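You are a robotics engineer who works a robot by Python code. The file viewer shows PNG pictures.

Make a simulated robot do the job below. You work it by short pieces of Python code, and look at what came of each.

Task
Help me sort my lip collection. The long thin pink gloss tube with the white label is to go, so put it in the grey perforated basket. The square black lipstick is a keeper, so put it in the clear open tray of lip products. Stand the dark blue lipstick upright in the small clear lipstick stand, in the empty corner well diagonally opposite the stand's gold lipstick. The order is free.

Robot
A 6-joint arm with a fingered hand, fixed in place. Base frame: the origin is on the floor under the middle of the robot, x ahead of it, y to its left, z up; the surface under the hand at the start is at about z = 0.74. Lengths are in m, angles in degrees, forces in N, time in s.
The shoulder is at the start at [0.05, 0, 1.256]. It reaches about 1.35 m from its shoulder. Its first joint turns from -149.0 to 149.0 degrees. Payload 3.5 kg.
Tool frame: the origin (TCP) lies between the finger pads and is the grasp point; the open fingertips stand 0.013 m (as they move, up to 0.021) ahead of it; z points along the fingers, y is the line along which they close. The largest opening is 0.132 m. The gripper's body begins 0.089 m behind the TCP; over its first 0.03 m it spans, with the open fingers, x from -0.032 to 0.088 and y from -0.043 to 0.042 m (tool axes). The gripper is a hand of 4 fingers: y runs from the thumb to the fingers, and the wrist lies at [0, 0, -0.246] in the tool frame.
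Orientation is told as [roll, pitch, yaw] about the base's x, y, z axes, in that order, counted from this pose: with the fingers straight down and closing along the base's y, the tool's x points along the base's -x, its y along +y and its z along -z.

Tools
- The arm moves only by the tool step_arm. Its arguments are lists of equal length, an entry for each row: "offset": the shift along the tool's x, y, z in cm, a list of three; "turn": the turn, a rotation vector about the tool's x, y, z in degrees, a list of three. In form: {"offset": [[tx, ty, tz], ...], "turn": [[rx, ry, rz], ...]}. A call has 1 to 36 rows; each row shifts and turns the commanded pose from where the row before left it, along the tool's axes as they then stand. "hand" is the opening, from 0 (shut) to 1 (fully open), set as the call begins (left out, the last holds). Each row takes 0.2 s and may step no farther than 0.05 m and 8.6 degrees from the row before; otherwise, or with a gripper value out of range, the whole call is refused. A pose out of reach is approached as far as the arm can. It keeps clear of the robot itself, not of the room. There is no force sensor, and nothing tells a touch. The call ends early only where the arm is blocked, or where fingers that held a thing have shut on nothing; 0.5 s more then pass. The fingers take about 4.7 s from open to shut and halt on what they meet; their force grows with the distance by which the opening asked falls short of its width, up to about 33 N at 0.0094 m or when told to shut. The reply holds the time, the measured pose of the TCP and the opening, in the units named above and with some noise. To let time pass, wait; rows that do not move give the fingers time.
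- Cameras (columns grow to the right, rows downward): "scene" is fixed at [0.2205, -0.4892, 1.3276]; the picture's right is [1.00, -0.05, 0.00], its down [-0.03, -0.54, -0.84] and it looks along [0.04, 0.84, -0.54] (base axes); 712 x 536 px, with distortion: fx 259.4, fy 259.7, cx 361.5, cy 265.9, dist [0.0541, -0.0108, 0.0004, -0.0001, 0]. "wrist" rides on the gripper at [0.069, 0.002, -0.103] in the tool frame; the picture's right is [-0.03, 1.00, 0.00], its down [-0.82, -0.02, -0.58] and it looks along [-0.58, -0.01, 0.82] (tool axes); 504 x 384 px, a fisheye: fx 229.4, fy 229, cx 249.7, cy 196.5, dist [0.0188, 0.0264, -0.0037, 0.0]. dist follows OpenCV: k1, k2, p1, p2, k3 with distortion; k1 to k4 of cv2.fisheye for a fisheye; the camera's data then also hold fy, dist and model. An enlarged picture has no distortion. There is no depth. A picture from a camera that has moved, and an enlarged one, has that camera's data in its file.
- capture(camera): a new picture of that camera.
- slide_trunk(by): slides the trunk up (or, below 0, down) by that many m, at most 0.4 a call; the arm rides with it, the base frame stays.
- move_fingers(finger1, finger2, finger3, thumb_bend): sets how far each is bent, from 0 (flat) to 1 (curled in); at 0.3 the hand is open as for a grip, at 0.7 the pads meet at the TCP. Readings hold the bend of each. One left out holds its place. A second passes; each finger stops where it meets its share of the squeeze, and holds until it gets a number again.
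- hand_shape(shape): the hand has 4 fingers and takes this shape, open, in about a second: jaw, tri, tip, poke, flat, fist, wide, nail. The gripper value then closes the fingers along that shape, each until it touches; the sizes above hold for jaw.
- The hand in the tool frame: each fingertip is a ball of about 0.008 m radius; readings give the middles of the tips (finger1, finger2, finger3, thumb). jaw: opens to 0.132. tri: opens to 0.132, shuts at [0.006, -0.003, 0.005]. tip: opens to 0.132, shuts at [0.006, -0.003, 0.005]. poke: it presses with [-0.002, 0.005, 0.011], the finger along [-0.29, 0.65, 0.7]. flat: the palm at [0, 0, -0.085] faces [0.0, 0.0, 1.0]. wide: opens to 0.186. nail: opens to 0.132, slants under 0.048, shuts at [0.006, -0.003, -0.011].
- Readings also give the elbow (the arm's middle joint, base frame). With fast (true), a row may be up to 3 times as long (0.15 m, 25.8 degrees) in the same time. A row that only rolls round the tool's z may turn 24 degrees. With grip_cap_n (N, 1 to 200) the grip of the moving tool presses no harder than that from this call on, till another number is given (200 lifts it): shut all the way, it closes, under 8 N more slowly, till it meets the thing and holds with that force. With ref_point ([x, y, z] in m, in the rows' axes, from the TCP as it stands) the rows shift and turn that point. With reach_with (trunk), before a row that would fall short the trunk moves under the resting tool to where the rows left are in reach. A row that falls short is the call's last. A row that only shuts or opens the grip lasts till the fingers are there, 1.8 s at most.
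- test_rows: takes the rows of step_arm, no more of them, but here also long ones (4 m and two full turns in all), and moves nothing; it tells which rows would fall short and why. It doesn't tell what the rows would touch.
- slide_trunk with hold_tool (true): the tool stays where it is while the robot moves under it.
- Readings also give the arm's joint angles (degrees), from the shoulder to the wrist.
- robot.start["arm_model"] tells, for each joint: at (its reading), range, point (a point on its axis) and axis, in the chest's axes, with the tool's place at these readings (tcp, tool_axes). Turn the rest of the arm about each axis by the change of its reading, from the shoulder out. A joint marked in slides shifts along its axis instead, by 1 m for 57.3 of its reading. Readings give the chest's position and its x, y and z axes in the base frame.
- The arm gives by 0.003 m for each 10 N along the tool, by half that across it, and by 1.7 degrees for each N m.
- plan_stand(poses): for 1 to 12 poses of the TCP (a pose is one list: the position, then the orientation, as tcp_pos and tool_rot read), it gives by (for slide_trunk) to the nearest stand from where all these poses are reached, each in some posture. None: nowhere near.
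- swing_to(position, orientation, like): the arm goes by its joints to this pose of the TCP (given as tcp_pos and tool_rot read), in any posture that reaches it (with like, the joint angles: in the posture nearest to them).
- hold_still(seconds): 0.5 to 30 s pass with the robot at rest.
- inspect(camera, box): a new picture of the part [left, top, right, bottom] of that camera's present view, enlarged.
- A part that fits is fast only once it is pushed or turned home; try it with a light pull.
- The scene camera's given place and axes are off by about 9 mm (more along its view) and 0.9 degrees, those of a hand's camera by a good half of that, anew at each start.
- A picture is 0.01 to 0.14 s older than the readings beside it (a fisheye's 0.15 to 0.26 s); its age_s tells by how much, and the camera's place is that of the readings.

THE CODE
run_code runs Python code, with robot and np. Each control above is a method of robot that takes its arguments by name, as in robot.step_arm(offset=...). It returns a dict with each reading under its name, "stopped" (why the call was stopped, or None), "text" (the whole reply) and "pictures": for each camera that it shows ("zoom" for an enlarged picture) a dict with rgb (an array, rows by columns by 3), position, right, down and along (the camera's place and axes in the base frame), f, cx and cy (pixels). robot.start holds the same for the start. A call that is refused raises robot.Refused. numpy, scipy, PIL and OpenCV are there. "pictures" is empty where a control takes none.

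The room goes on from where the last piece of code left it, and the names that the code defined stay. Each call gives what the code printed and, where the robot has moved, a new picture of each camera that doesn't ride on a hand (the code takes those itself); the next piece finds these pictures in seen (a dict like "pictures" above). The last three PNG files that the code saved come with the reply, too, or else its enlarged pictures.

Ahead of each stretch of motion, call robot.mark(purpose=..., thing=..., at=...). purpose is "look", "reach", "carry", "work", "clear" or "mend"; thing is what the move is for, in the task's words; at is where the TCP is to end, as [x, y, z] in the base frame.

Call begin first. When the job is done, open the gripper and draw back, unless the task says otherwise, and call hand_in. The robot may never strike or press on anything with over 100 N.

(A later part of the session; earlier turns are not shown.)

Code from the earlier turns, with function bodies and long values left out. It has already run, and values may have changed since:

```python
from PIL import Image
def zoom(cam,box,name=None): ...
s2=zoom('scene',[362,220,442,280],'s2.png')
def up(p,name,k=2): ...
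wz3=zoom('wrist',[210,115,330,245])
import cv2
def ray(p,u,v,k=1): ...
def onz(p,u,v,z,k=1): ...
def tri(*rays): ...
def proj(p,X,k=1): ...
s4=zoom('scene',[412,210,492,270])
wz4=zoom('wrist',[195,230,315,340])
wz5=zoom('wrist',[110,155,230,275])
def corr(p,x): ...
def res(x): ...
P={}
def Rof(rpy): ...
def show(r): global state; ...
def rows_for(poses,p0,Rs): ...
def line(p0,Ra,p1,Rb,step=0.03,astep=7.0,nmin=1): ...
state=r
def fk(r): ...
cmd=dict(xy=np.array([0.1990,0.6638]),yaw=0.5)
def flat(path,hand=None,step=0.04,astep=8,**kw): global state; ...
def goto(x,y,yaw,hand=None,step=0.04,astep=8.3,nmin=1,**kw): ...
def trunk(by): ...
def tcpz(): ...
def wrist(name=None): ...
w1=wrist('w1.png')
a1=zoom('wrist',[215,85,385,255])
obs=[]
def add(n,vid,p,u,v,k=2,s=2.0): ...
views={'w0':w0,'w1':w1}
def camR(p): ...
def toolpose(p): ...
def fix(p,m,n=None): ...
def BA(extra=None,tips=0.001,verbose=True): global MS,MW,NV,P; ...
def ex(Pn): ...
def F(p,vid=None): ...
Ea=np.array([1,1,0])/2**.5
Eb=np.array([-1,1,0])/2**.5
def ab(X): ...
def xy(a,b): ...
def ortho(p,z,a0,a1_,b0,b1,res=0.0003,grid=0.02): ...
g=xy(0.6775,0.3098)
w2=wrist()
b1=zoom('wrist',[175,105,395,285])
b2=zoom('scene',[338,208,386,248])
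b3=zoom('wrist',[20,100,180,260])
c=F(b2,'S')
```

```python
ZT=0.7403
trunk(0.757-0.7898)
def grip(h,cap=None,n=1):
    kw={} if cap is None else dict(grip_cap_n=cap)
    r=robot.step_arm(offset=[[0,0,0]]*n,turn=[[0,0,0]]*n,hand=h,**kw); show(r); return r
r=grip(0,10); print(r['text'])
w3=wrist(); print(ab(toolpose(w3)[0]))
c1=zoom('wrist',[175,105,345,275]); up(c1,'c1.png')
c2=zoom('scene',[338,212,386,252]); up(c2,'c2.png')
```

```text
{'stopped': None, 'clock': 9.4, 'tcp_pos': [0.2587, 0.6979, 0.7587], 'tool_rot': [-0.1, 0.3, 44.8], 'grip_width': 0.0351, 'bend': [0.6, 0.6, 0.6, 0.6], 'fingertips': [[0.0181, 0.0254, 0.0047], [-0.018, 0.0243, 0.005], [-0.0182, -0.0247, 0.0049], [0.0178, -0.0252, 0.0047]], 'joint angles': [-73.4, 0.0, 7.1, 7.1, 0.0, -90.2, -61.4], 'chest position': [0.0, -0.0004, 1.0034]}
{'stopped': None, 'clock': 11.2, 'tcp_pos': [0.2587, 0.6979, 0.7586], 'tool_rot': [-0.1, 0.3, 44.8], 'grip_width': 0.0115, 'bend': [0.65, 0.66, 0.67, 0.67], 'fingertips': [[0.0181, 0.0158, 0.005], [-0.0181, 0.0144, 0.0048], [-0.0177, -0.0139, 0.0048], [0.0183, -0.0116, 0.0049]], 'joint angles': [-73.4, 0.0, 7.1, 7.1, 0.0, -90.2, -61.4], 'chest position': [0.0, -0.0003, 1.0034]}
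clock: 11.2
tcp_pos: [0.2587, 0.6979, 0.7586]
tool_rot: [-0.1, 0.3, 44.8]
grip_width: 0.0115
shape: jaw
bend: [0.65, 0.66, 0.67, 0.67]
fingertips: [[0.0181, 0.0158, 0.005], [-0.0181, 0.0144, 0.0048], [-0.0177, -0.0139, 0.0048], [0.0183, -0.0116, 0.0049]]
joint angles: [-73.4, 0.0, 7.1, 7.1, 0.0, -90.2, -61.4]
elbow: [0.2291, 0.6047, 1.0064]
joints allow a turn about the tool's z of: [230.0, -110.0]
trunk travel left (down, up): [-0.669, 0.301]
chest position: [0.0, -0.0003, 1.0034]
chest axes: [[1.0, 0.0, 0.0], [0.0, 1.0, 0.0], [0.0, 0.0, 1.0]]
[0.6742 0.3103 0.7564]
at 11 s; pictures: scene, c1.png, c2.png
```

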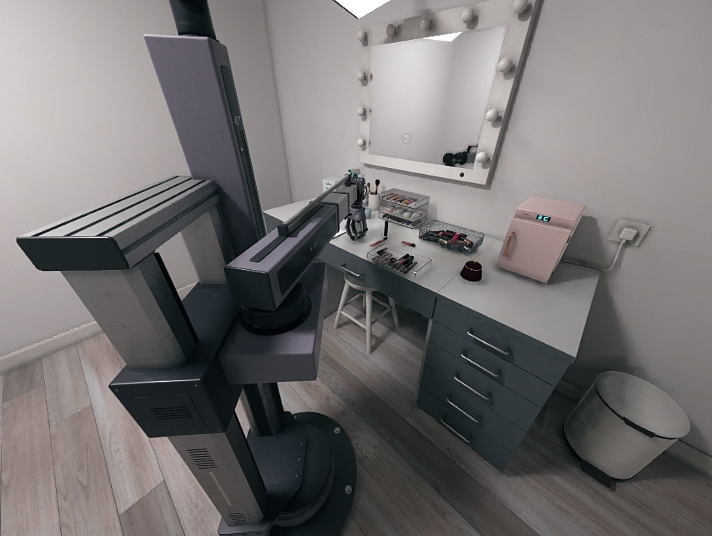

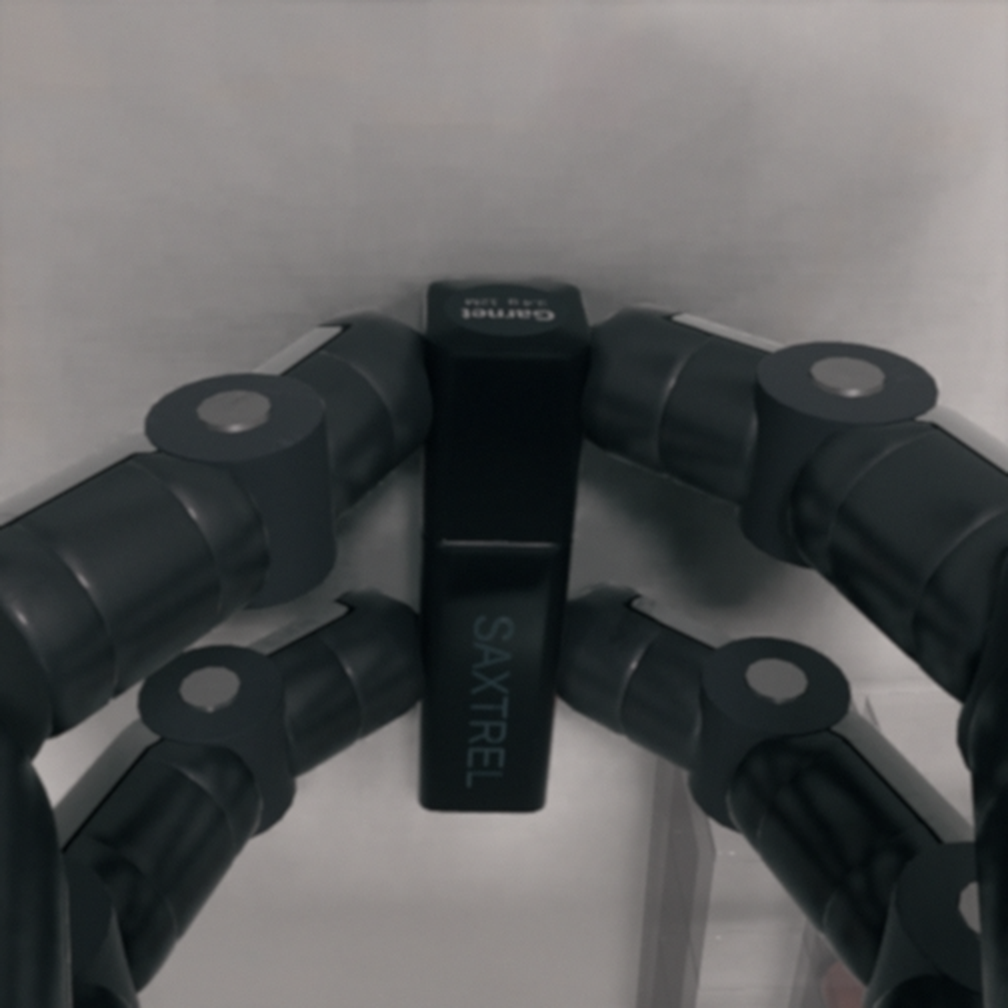

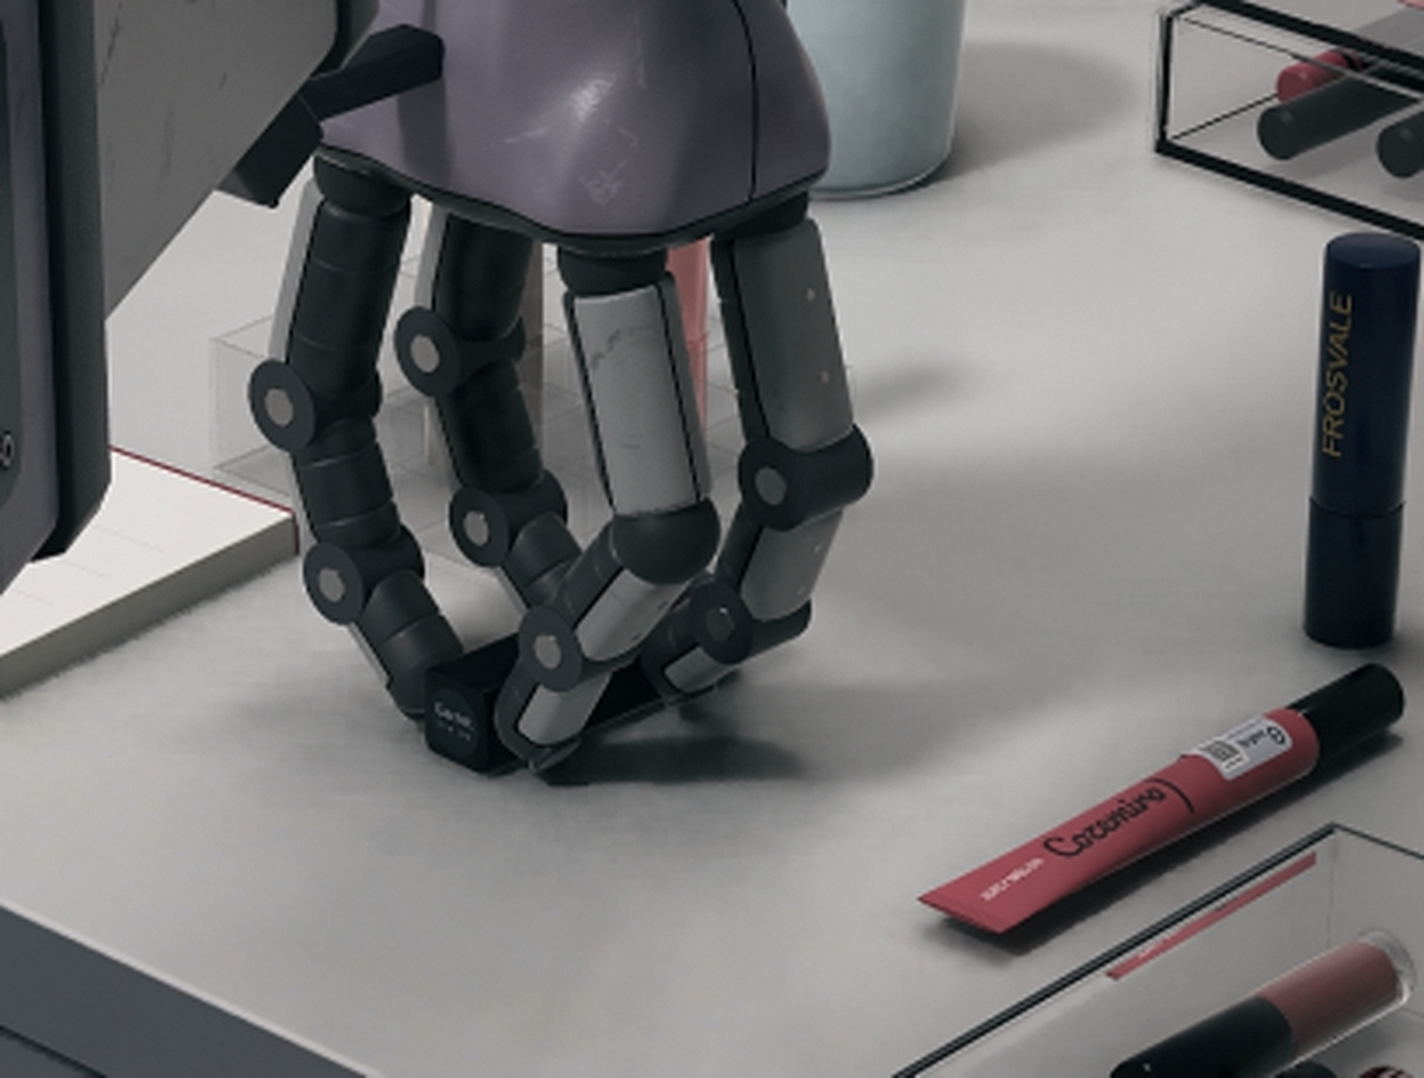

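```python
g=xy(0.630,-0.066)
robot.mark(purpose="carry",thing="square black lipstick",at=[*g,0.775])
trunk(0.055)
if state['grip_width']>0.008:
    goto(*g,46,step=0.04)
w4=wrist('w4.png'); print(ab(toolpose(w4)[0]))
d1=zoom('wrist',[150,80,370,300]); up(d1,'d1.png')
d2=zoom('scene',[384,232,444,284]); up(d2,'d2.png')
```

```text
{'stopped': None, 'clock': 12.4, 'tcp_pos': [0.2574, 0.6982, 0.8127], 'tool_rot': [-0.1, 0.3, 44.8], 'grip_width': 0.0115, 'bend': [0.65, 0.66, 0.67, 0.67], 'fingertips': [[0.0181, 0.0158, 0.005], [-0.0181, 0.0144, 0.0048], [-0.0177, -0.0139, 0.0048], [0.0183, -0.0116, 0.0049]], 'joint angles': [-73.4, 0.0, 7.1, 7.1, 0.0, -90.2, -61.4], 'chest position': [-0.0011, 0.0007, 1.0588]}
{'stopped': None, 'clock': 15.7, 'tcp_pos': [0.4895, 0.399, 0.8128], 'tool_rot': [0.2, -0.2, 45.9], 'grip_width': 0.0115, 'bend': [0.65, 0.66, 0.67, 0.67], 'fingertips': [[0.0181, 0.0158, 0.005], [-0.0181, 0.0144, 0.0048], [-0.0177, -0.0139, 0.0048], [0.0183, -0.0116, 0.0049]], 'joint angles': [-42.2, 0.0, 3.2, 3.2, 0.1, -89.9, -93.6], 'chest position': [-0.0011, 0.0006, 1.0588]}
[ 0.6281 -0.0641  0.8116]
at 16 s; pictures: scene, w4.png, d1.png, d2.png
```

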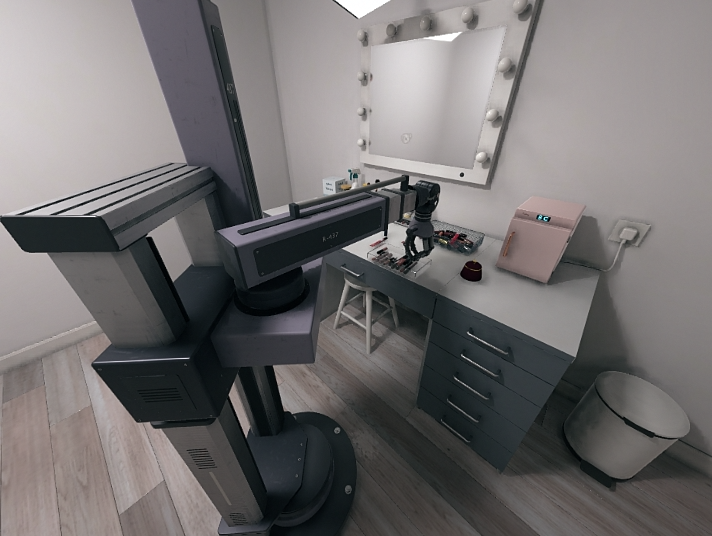

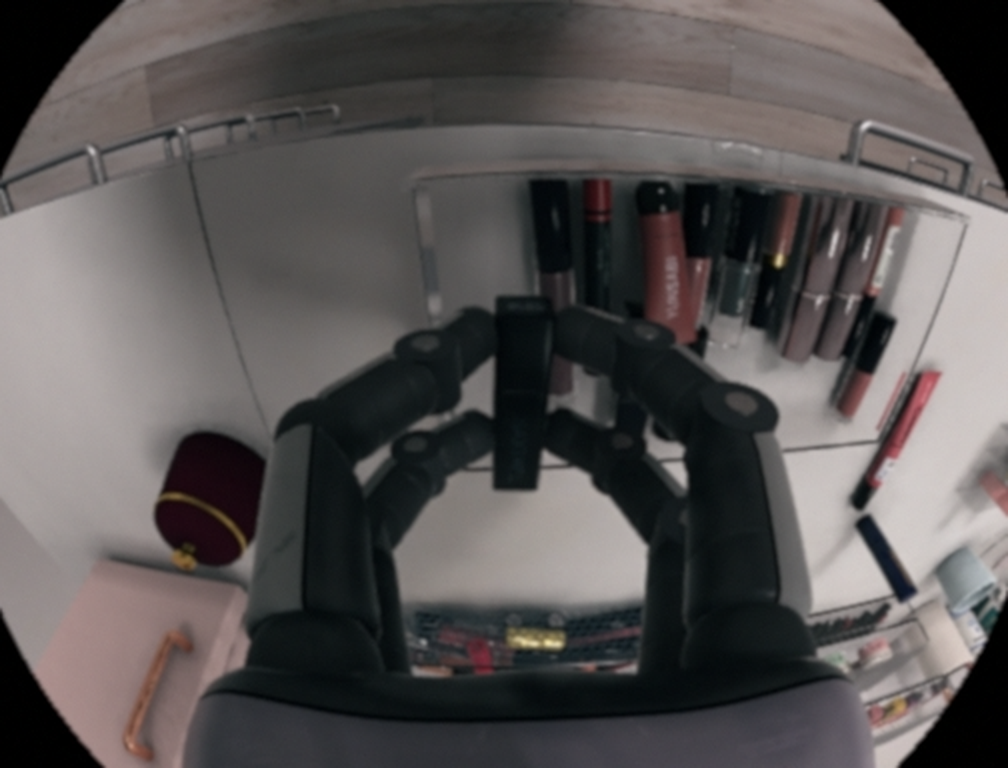

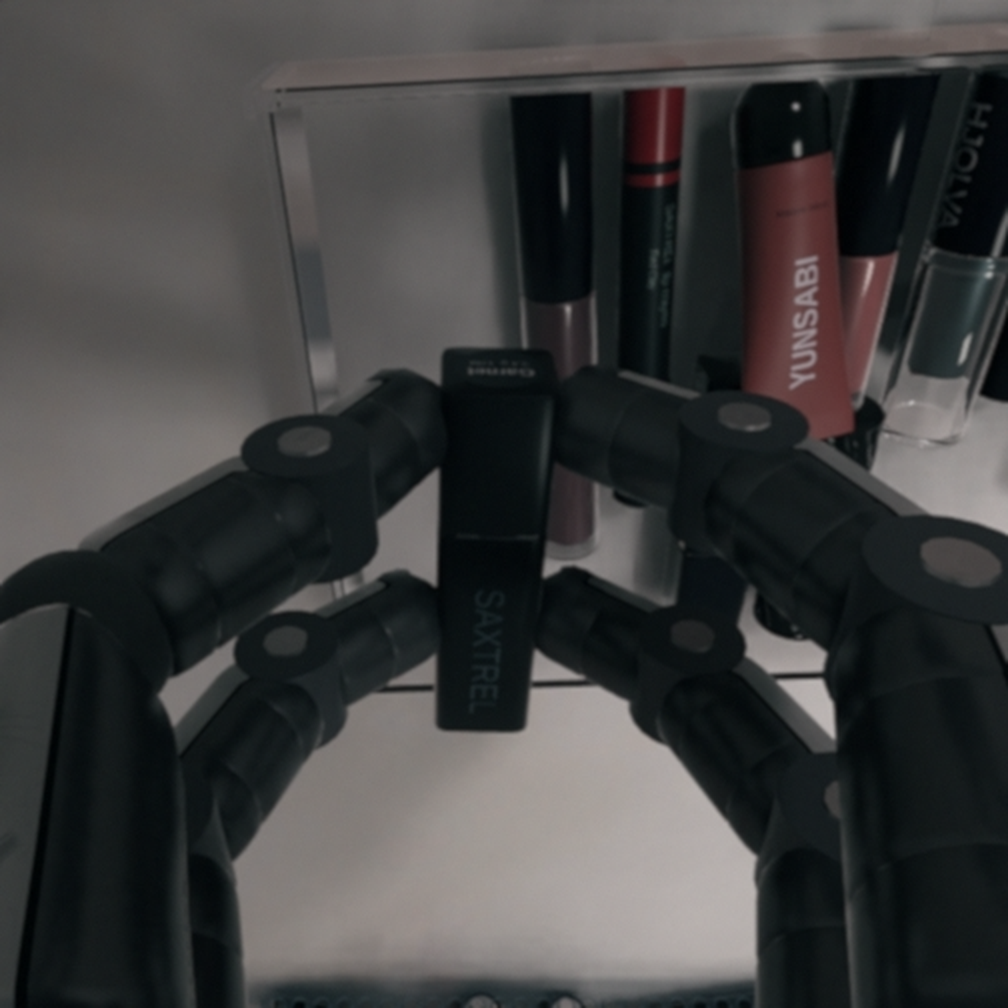

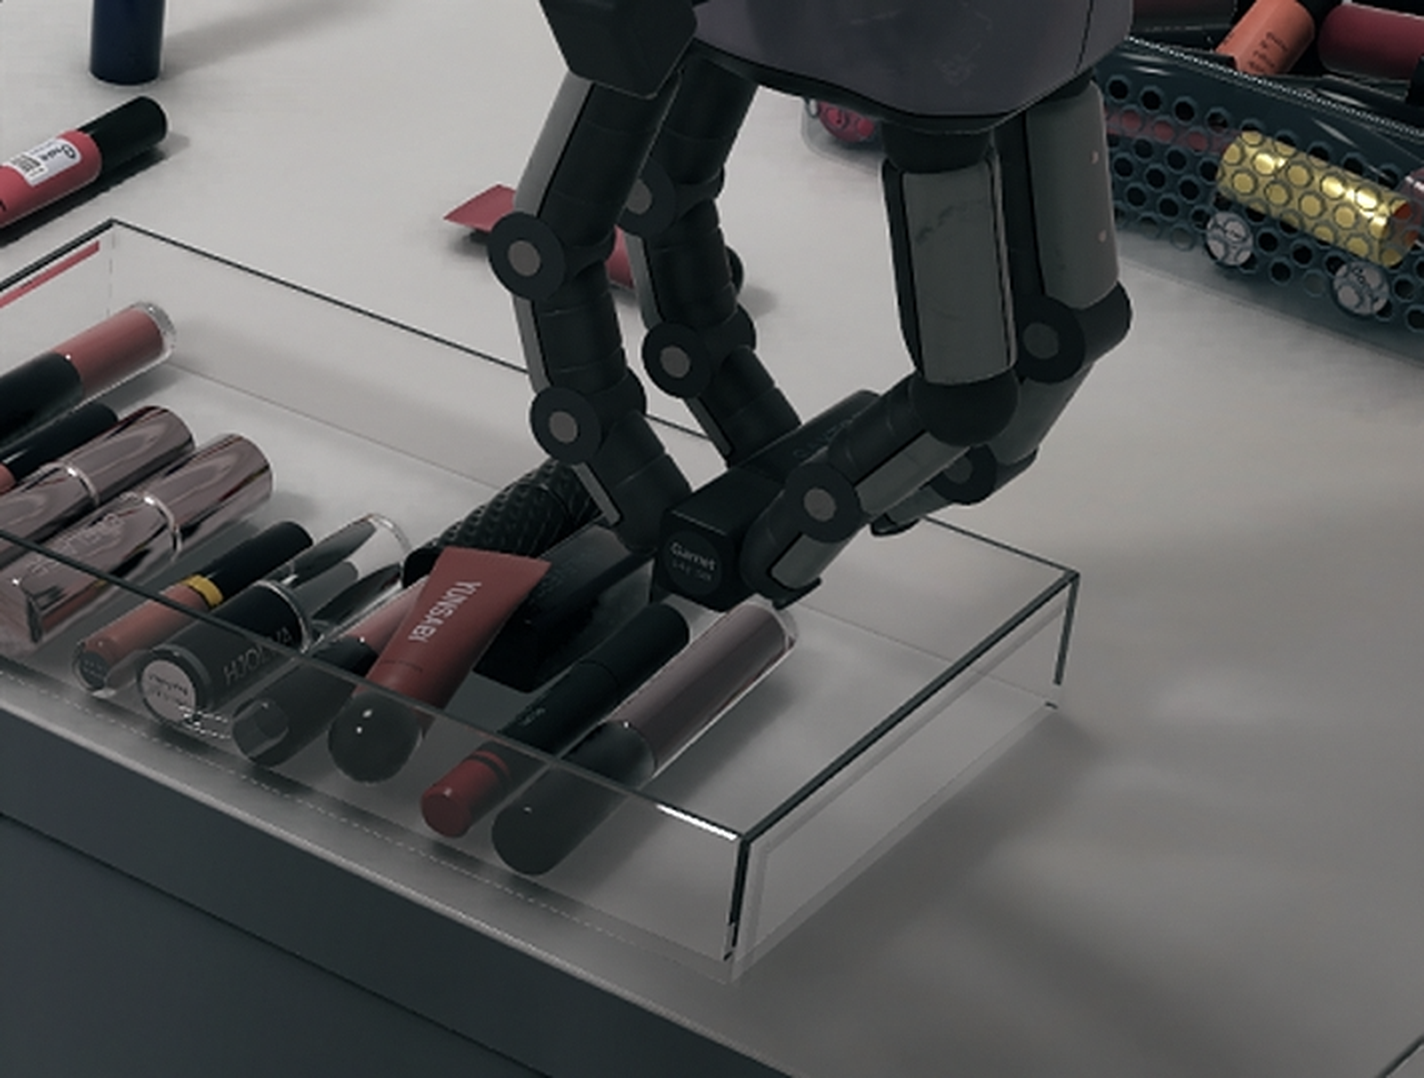

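```python
views['w4']=w4
for n,u,v,s in [('r1',744,416,2),('r2',692,636,2),('r3',285,640,2),('r4',304,441,2),('r1m',958,561,3),('ytail',854,431,3),('tray FR top',267,108,5)]: add(n,'w4',d1,u,v,2,s)
for n,u,v,s in [('r1',563,426,2),('r2',675,361,2),('r3',960,470,4),('r4',819,504,2),('r1m',522,258,2),('ytail',550,563,2),('tray FR top',746,843,3),('tray BR top',1080,573,2),('tray BL top',114,220,2)]: add(n,'S',d2,u,v,2,s)
BA(ex,verbose=False)
for n in P:
    if n[0]=='r' or any(k in n for k in('tray','ytail')): print(n,ab(P[n]))
T=toolpose(w4)[0]+NV['w4'][3:]; print('tcp',ab(T))
c=F(d1,'w4')
print('neighbour'); 
for uv in [(511,98),(591,98),(521,300),(596,300),(599,545)]: print(ab(onz(c,*uv,0.751,2)))
print('wall')
for uv in [(272,115),(310,400),(335,590)]: print(ab(onz(c,*uv,0.772,2)))
print('held')
for uv in [(442,395),(555,395),(437,728),(526,728)]: print(ab(onz(c,*uv,T[2]-0.001,2)))
```

```text
cost 98.61981458209294 S [ 0.4593  0.1488 -0.3604] [0.0028 0.0053 0.0115] W [ 0.089  -0.3675 -0.0645] [-0.0044 -0.0042 -0.0128] sd [0.148  0.165  0.1505] [0.0007 0.0007 0.0011]
w0 [-0.0264 -0.0227  0.0041] [ 0.0001 -0.0001  0.0002]
w1 [-0.0019 -0.0237  0.0105] [-0.0005 -0.0001  0.0003]
w2 [-0.0014  0.0712 -0.0002] [ 0.0005  0.0003 -0.0002]
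w4 [-0.0084 -0.015  -0.0218] [-0.0001 -0.0001 -0.0002]
r1 [ 0.6008 -0.0315  0.822 ]
r1m [ 0.6003 -0.0191  0.8534]
r2 [ 0.6378 -0.0326  0.8218]
r3 [ 0.6392 -0.0944  0.8207]
r4 [ 0.6014 -0.0866  0.8263]
tray BL top [0.6911 0.1429 0.7719]
tray BR top [ 0.6991 -0.0939  0.7724]
tray FL top [0.564  0.1386 0.7723]
tray FR top [ 0.5727 -0.0969  0.7703]
ytail [ 0.6308 -0.0129  0.7717]
tcp [ 0.6279 -0.064   0.8115]
neighbour
[ 0.575 -0.058  0.751]
[ 0.5752 -0.044   0.751 ]
[ 0.6115 -0.055   0.751 ]
[ 0.6117 -0.0401  0.751 ]
[ 0.6718 -0.0344  0.751 ]
wall
[ 0.5738 -0.0963  0.772 ]
[ 0.6227 -0.0955  0.772 ]
[ 0.6683 -0.0947  0.772 ]
held
[ 0.6031 -0.0699  0.8105]
[ 0.6033 -0.0542  0.8105]
[ 0.67   -0.0719  0.8105]
[ 0.6701 -0.0556  0.8105]
at 16 s; pictures: none, as the robot has not moved
```

```python
obs[:]=[o for o in obs if o[0] not in('r3','tray FR top')]
g=xy(0.630+0.014,-0.066-0.002)
robot.mark(purpose="carry",thing="square black lipstick",at=[*g,0.779])
goto(*g,47.5,nmin=2)
trunk(0.779-0.8118)
w5=wrist(); print(ab(toolpose(w5)[0]))
e1=zoom('wrist',[160,100,360,300]); up(e1,'e1.png')
e2=zoom('scene',[394,244,440,282]); up(e2,'e2.png')
```

```text
{'stopped': None, 'clock': 16.7, 'tcp_pos': [0.5017, 0.4062, 0.8118], 'tool_rot': [0.0, 0.0, 47.2], 'grip_width': 0.0114, 'bend': [0.65, 0.66, 0.67, 0.67], 'fingertips': [[0.0181, 0.0158, 0.005], [-0.0181, 0.0144, 0.0048], [-0.0177, -0.0139, 0.0048], [0.0183, -0.0116, 0.0049]], 'joint angles': [-42.0, 0.0, 3.6, 3.6, 0.1, -89.9, -95.3], 'chest position': [-0.0011, 0.0006, 1.0588]}
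{'stopped': None, 'clock': 17.7, 'tcp_pos': [0.5005, 0.4075, 0.7798], 'tool_rot': [0.0, 0.0, 47.2], 'grip_width': 0.011, 'bend': [0.65, 0.67, 0.67, 0.68], 'fingertips': [[0.0181, 0.0158, 0.005], [-0.0181, 0.0144, 0.0048], [-0.0177, -0.0139, 0.0048], [0.0179, -0.0121, 0.0061]], 'joint angles': [-42.0, 0.0, 3.6, 3.6, 0.0, -89.9, -95.3], 'chest position': [0.0007, 0.0012, 1.0258]}
[ 0.6417 -0.0674  0.7797]
at 18 s; pictures: scene, e1.png, e2.png
```

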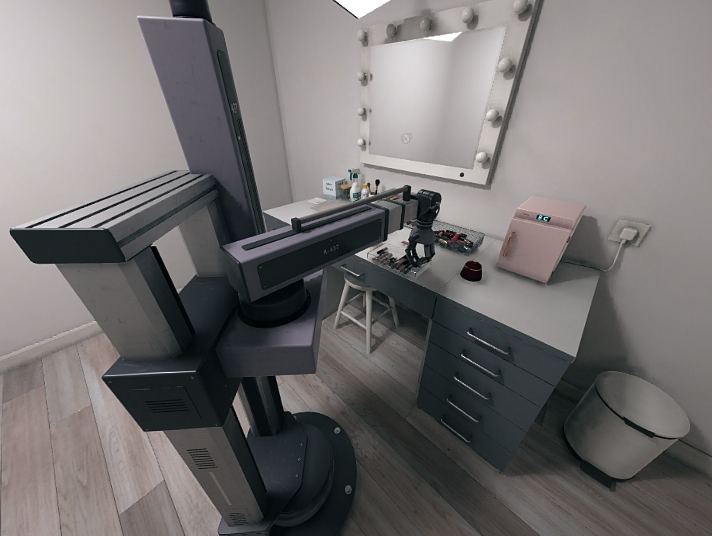

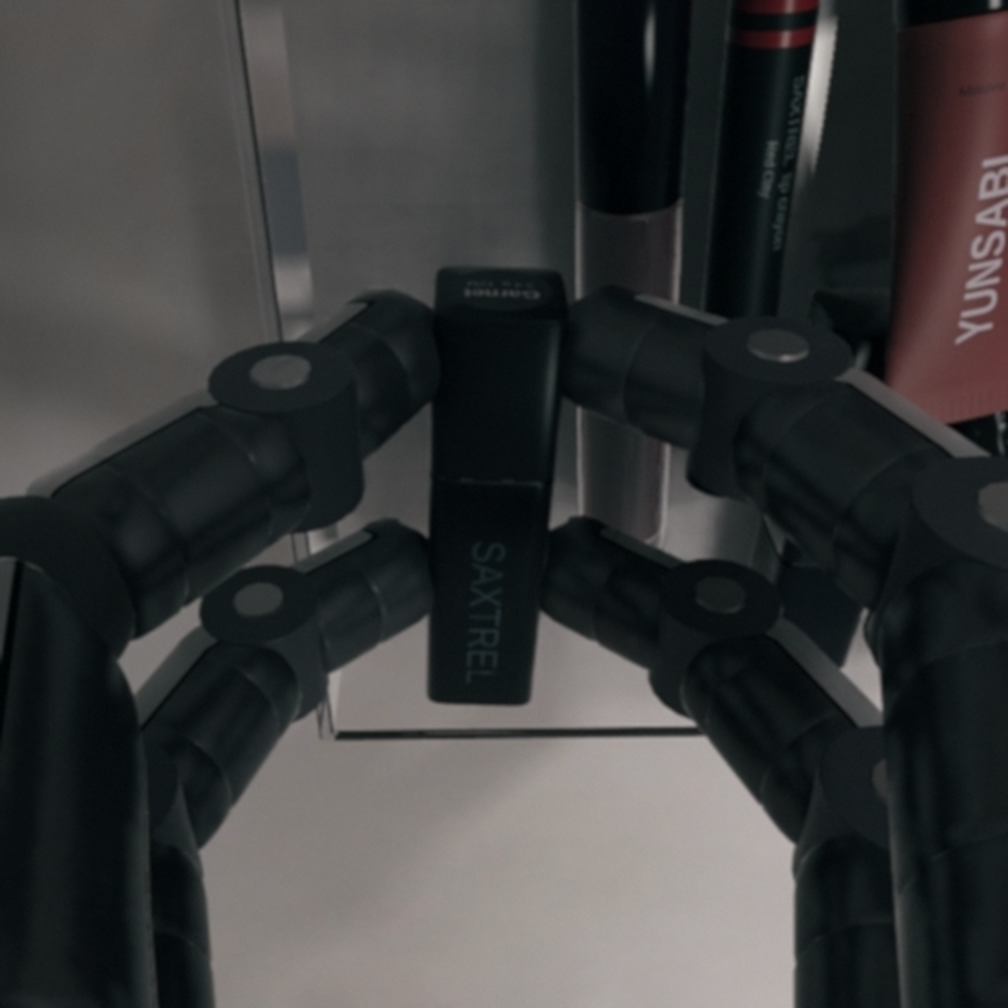

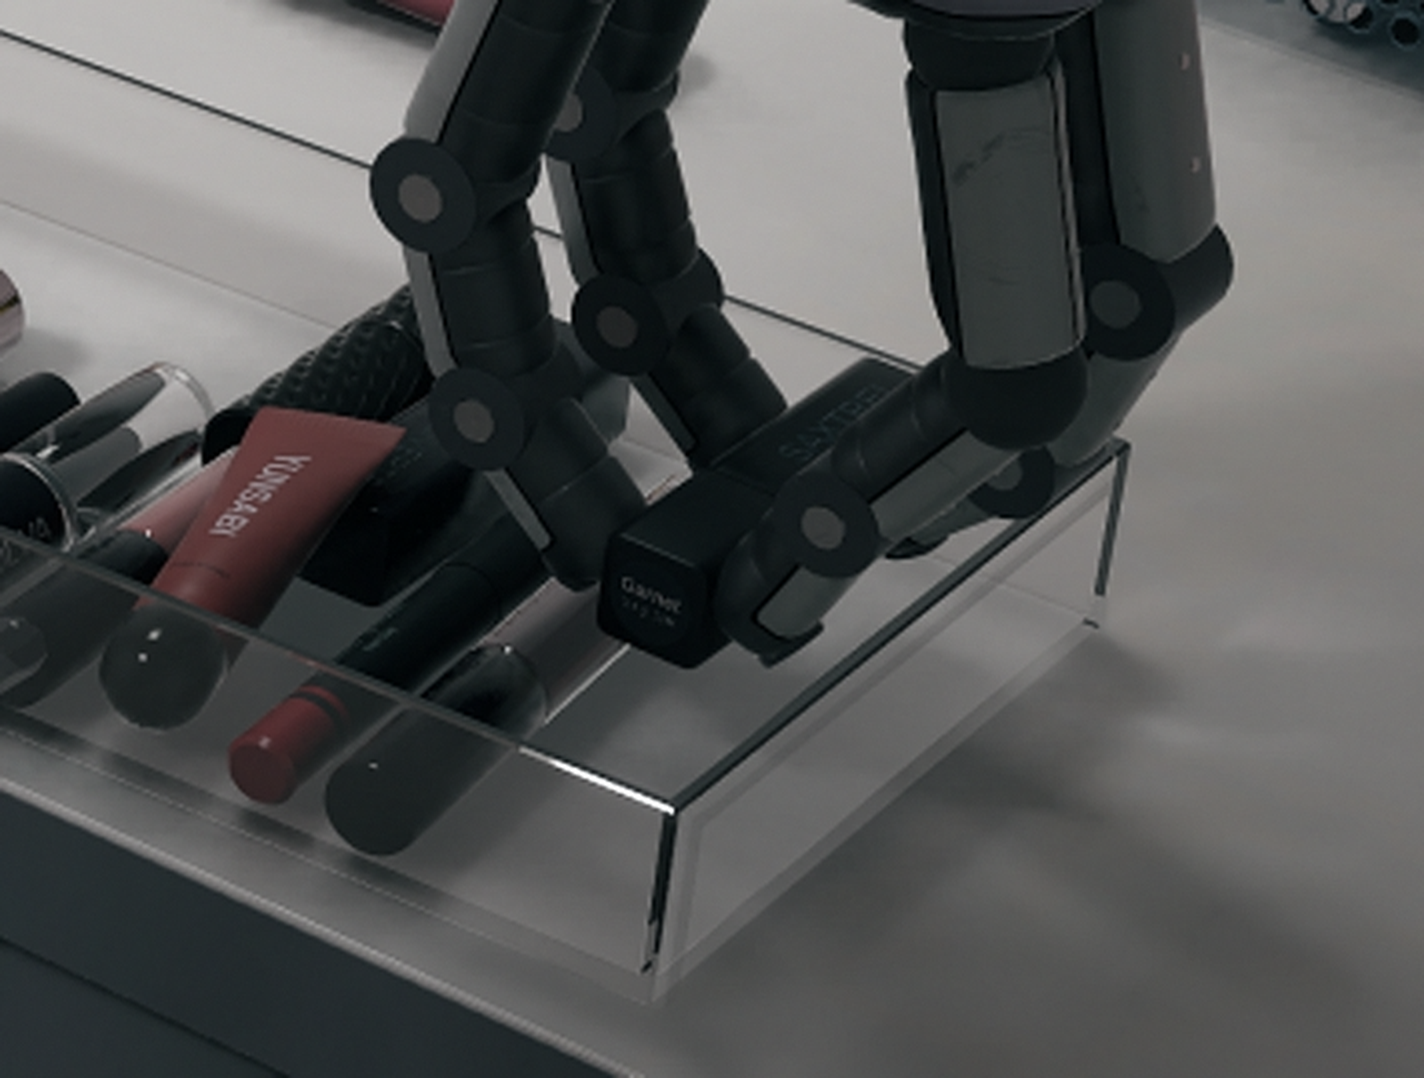

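```python
robot.mark(purpose="clear",thing="square black lipstick",at=[*g,0.815])
r=grip(0.155,n=3)
f1=zoom('wrist',[160,100,360,300]); up(f1,'f1.png')
f2=zoom('scene',[394,244,440,282]); up(f2,'f2.png')
```

```text
{'stopped': None, 'clock': 19.1, 'tcp_pos': [0.5005, 0.4075, 0.7799], 'tool_rot': [0.0, 0.0, 47.2], 'grip_width': 0.0205, 'bend': [0.64, 0.64, 0.64, 0.64], 'fingertips': [[0.0181, 0.0178, 0.0046], [-0.018, 0.0179, 0.0053], [-0.0179, -0.0176, 0.0047], [0.0177, -0.0195, 0.0056]], 'joint angles': [-42.0, 0.0, 3.6, 3.6, 0.0, -89.9, -95.3], 'chest position': [0.0007, 0.0012, 1.0258]}
at 19 s; pictures: scene, f1.png, f2.png
```

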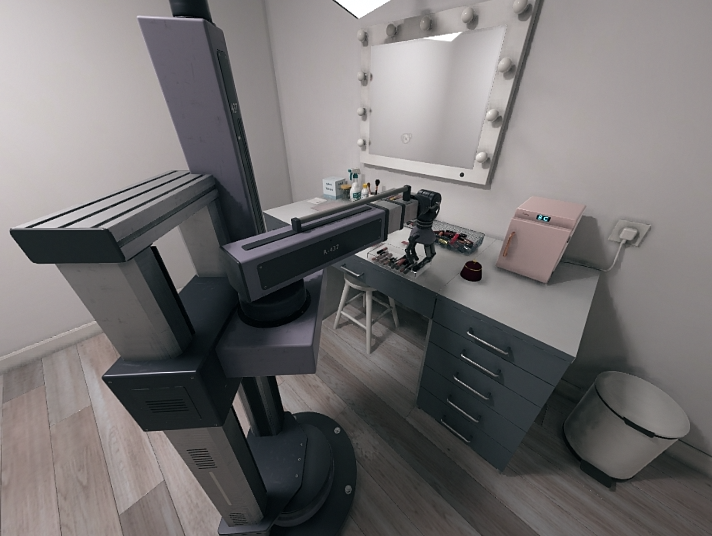

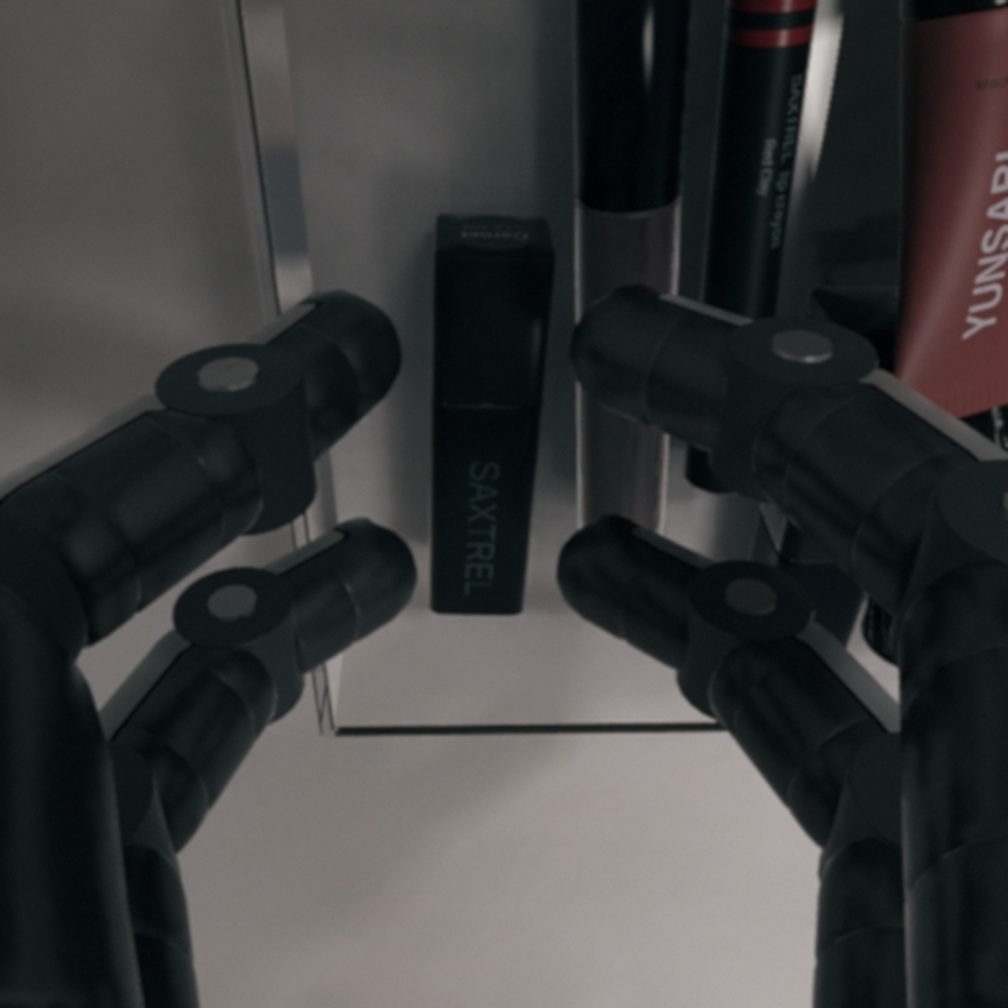

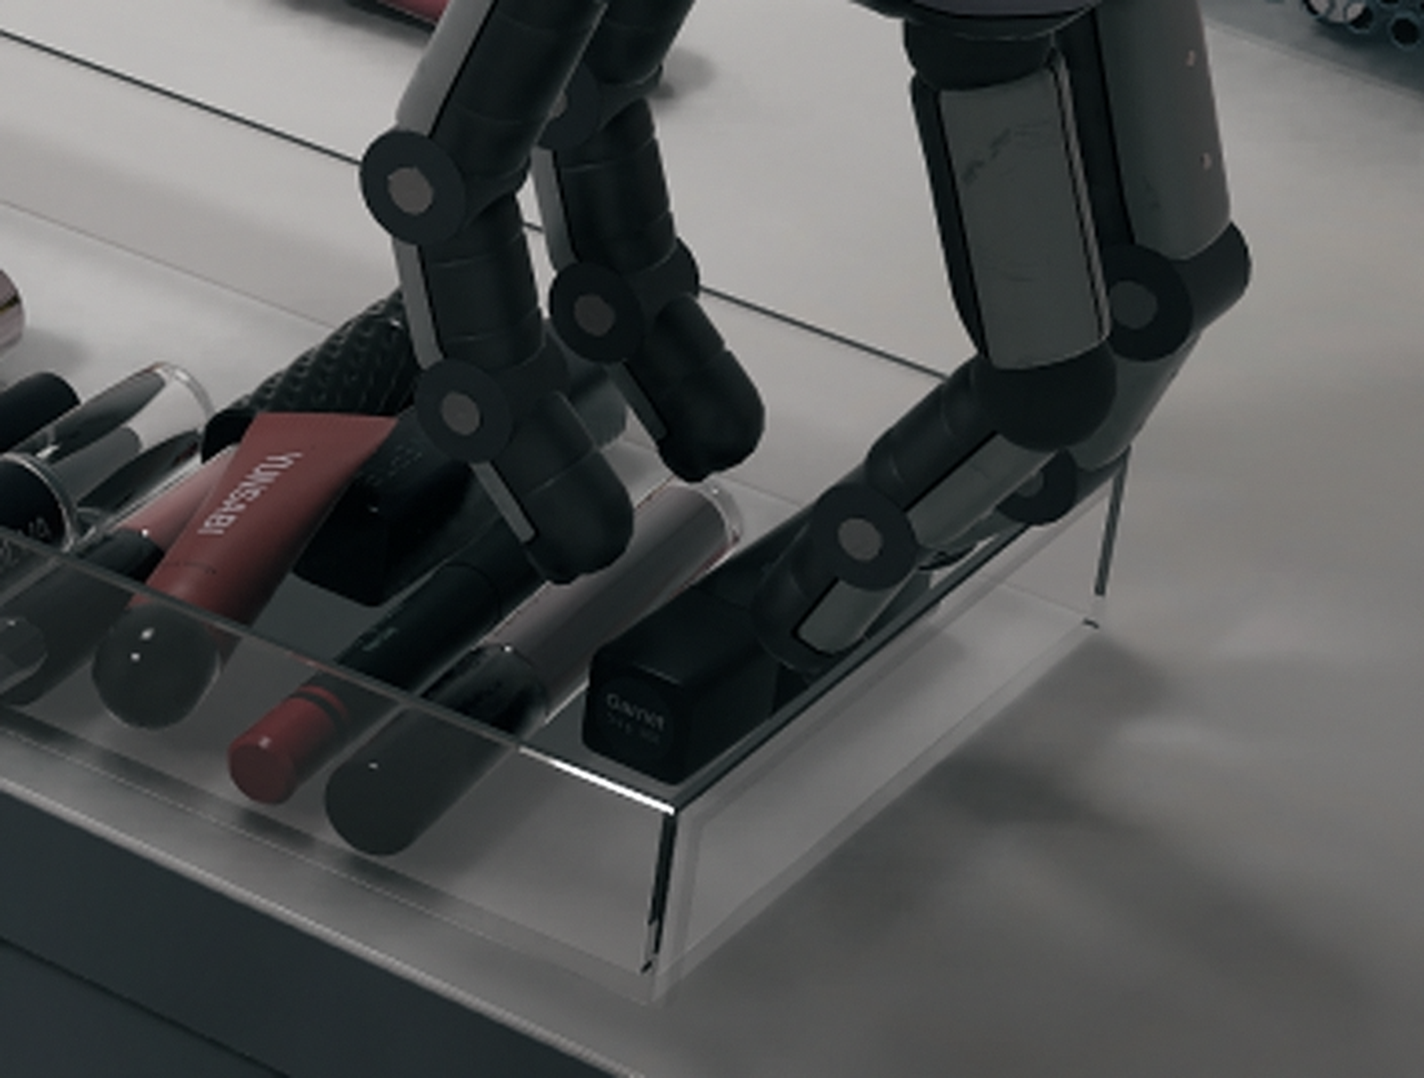

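```python
BA(ex,verbose=False)
c=F(wz3,'w0'); cs=F(c2,'S')
for n,uv,uv2 in [('cap end',(488,718),(1385,693)),('cap start',(427,668),(1297,742)),('ring',(325,592),(1170,805))]:
    X,e=tri(ray(c,*uv,2),ray(cs,*uv2,2)); print(n,ab(X),e,ab(onz(c,*uv,0.7468,2)))
for uv in [(415,687),(438,653),(477,735),(499,706),(311,609),(340,576)]: print(ab(onz(c,*uv,0.7468,2)))
cs=F(s4,'S')
for uv in [(280,172),(1420,507)]: print('back edge',ab(onz(cs,*uv,ZT,2)))
m1=zoom('scene',[440,140,520,200]); up(m1,'m1.png')
Image.fromarray(ortho(F(wz4,'w0'),0.765,0.86,1.08,-0.20,0.11)).save('o1.png')
Image.fromarray(ortho(F(s4,'S'),0.765,0.86,1.08,-0.20,0.11)).save('o2.png')
```

```text
cost 98.23824755011299 S [ 0.4551  0.1513 -0.353 ] [0.0027 0.0053 0.0115] W [ 0.0921 -0.3701 -0.0664] [-0.0043 -0.0042 -0.0128] sd [0.148  0.1651 0.1518] [0.0007 0.0007 0.0011]
w0 [-0.0251 -0.0221  0.0022] [ 0.0001 -0.0001  0.0002]
w1 [-0.0012 -0.0215  0.0087] [-0.0005 -0.0001  0.0003]
w2 [-0.001   0.0727 -0.0013] [ 0.0005  0.0003 -0.0002]
w4 [-0.0101 -0.0197 -0.0168] [-0.0001 -0.0001 -0.0002]
cap end [0.7806 0.1992 0.7466] [0.0004, 0.0004] [0.7801 0.1996 0.7468]
cap start [0.7554 0.1996 0.7458] [0.0001, 0.0001] [0.7549 0.2001 0.7468]
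ring [0.7169 0.1989 0.747 ] [0.0002, 0.0002] [0.7168 0.199  0.7468]
[0.7572 0.193  0.7468]
[0.7535 0.2058 0.7468]
[0.7823 0.1931 0.7468]
[0.7792 0.2048 0.7468]
[0.7179 0.1923 0.7468]
[0.7162 0.2056 0.7468]
back edge [1.1481 0.1818 0.7403]
back edge [ 1.1475 -0.1832  0.7403]
at 19 s; pictures: m1.png, o1.png, o2.png
```

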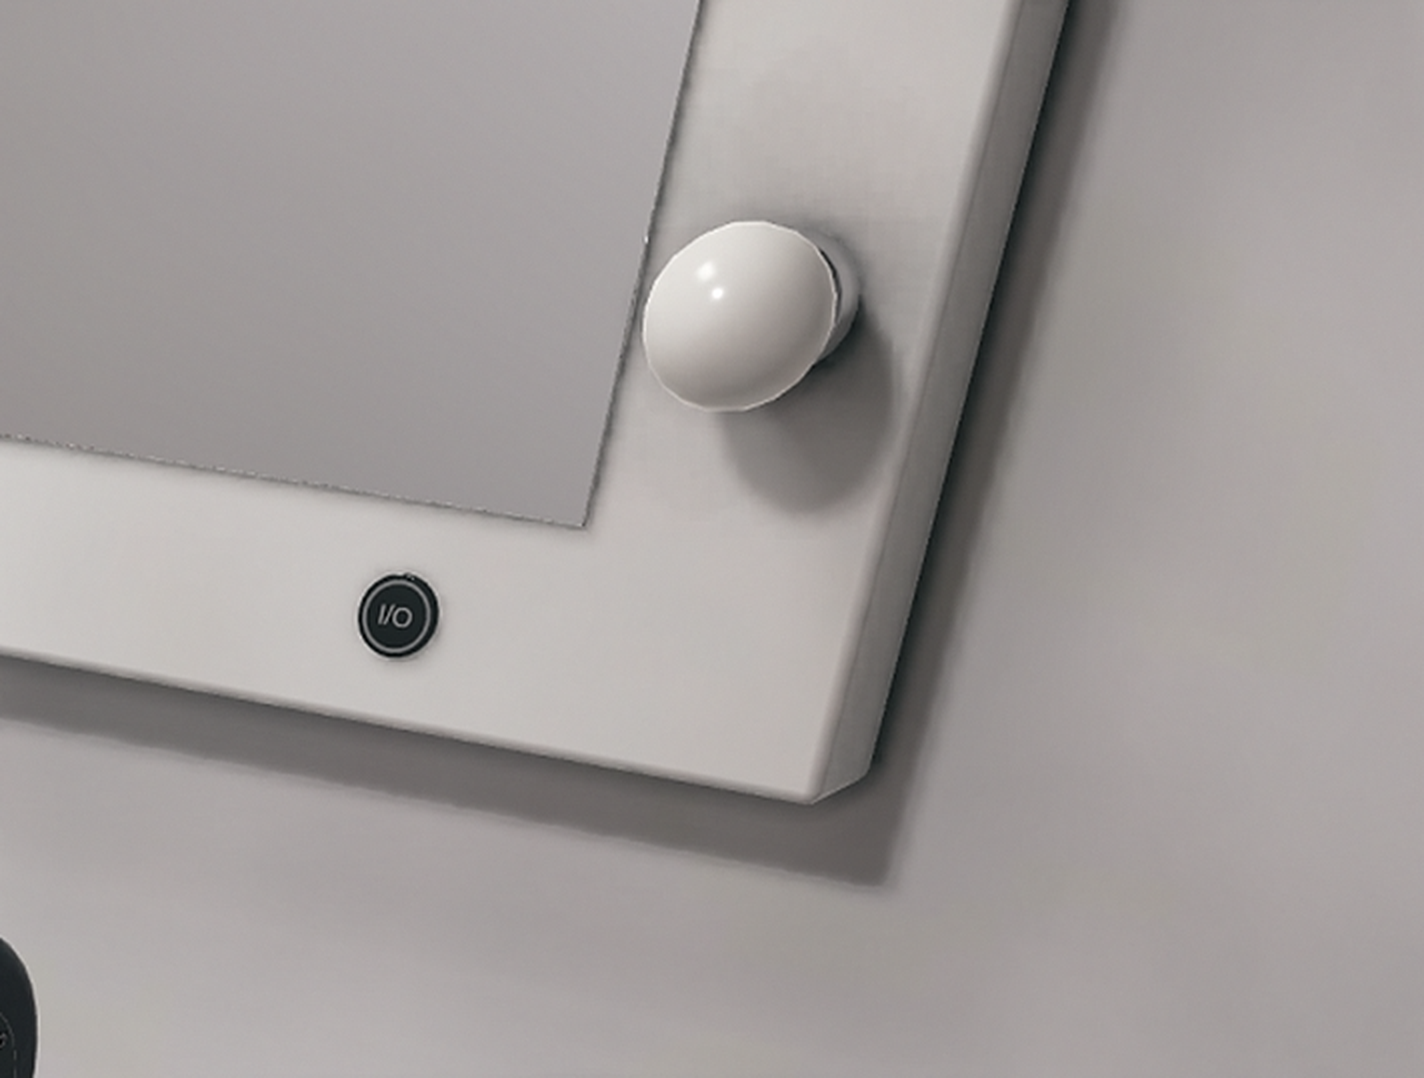

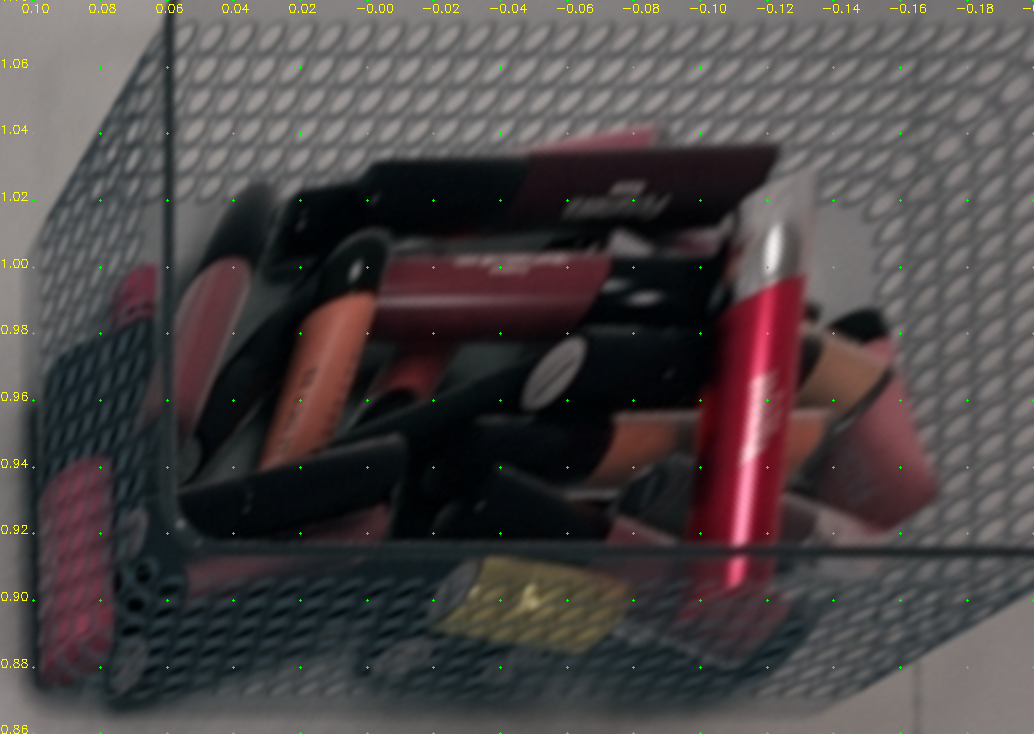

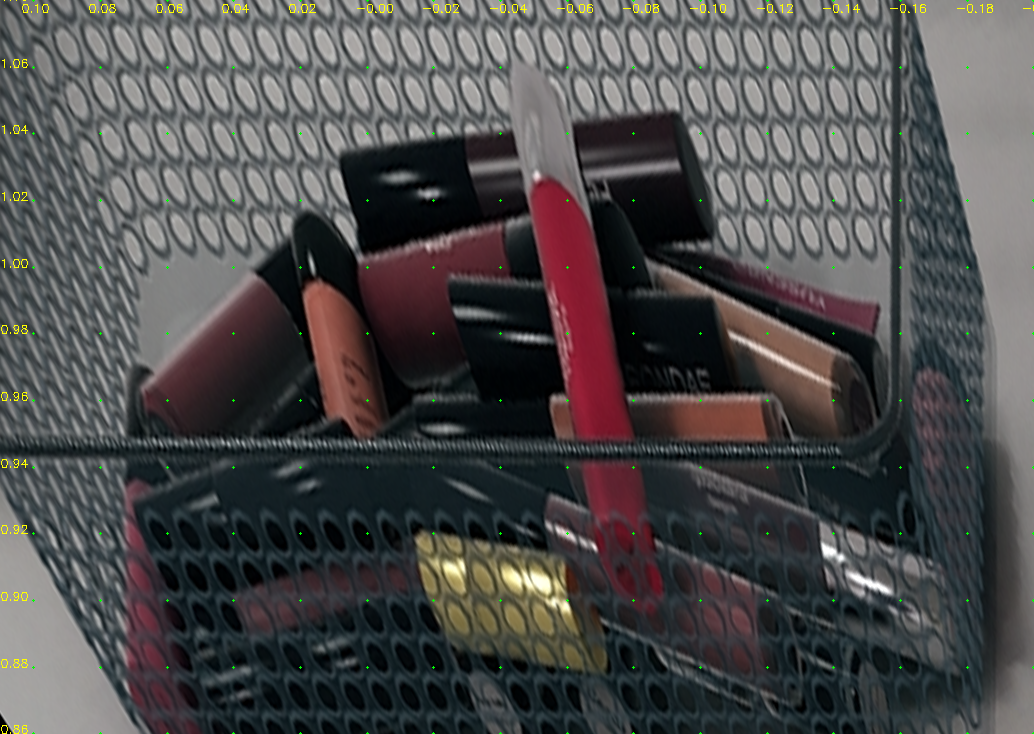

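```python
trunk(0.026)
g=xy(0.734,0.1990)
robot.mark(purpose="reach",thing="long thin pink gloss tube",at=[*g,0.754])
goto(*g,45.2,hand=0.24)
w6=wrist('w6.png'); print(ab(toolpose(w6)[0]))
g1=zoom('wrist',[160,90,380,310]); up(g1,'g1.png')
g2=zoom('scene',[350,210,406,256]); up(g2,'g2.png')
```

```text
{'stopped': None, 'clock': 20.1, 'tcp_pos': [0.5007, 0.407, 0.8048], 'tool_rot': [0.0, 0.0, 47.2], 'grip_width': 0.0219, 'bend': [0.64, 0.64, 0.64, 0.63], 'fingertips': [[0.0181, 0.0178, 0.0046], [-0.018, 0.0179, 0.0053], [-0.0179, -0.0176, 0.0047], [0.018, -0.0179, 0.0046]], 'joint angles': [-42.0, 0.0, 3.6, 3.6, 0.0, -89.9, -95.2], 'chest position': [0.0019, 0.0001, 1.053]}
{'stopped': None, 'clock': 22.9, 'tcp_pos': [0.3772, 0.6607, 0.8062], 'tool_rot': [0.0, 0.0, 45.4], 'grip_width': 0.0331, 'bend': [0.6, 0.61, 0.6, 0.6], 'fingertips': [[0.0185, 0.0241, 0.0054], [-0.0183, 0.0224, 0.0044], [-0.018, -0.0242, 0.0044], [0.0184, -0.0238, 0.0045]], 'joint angles': [-63.7, 0.0, 7.3, 7.3, -0.1, -90.0, -71.6], 'chest position': [0.0019, -0.0, 1.053]}
[0.7337 0.1996 0.8046]
at 23 s; pictures: scene, w6.png, g1.png, g2.png
```

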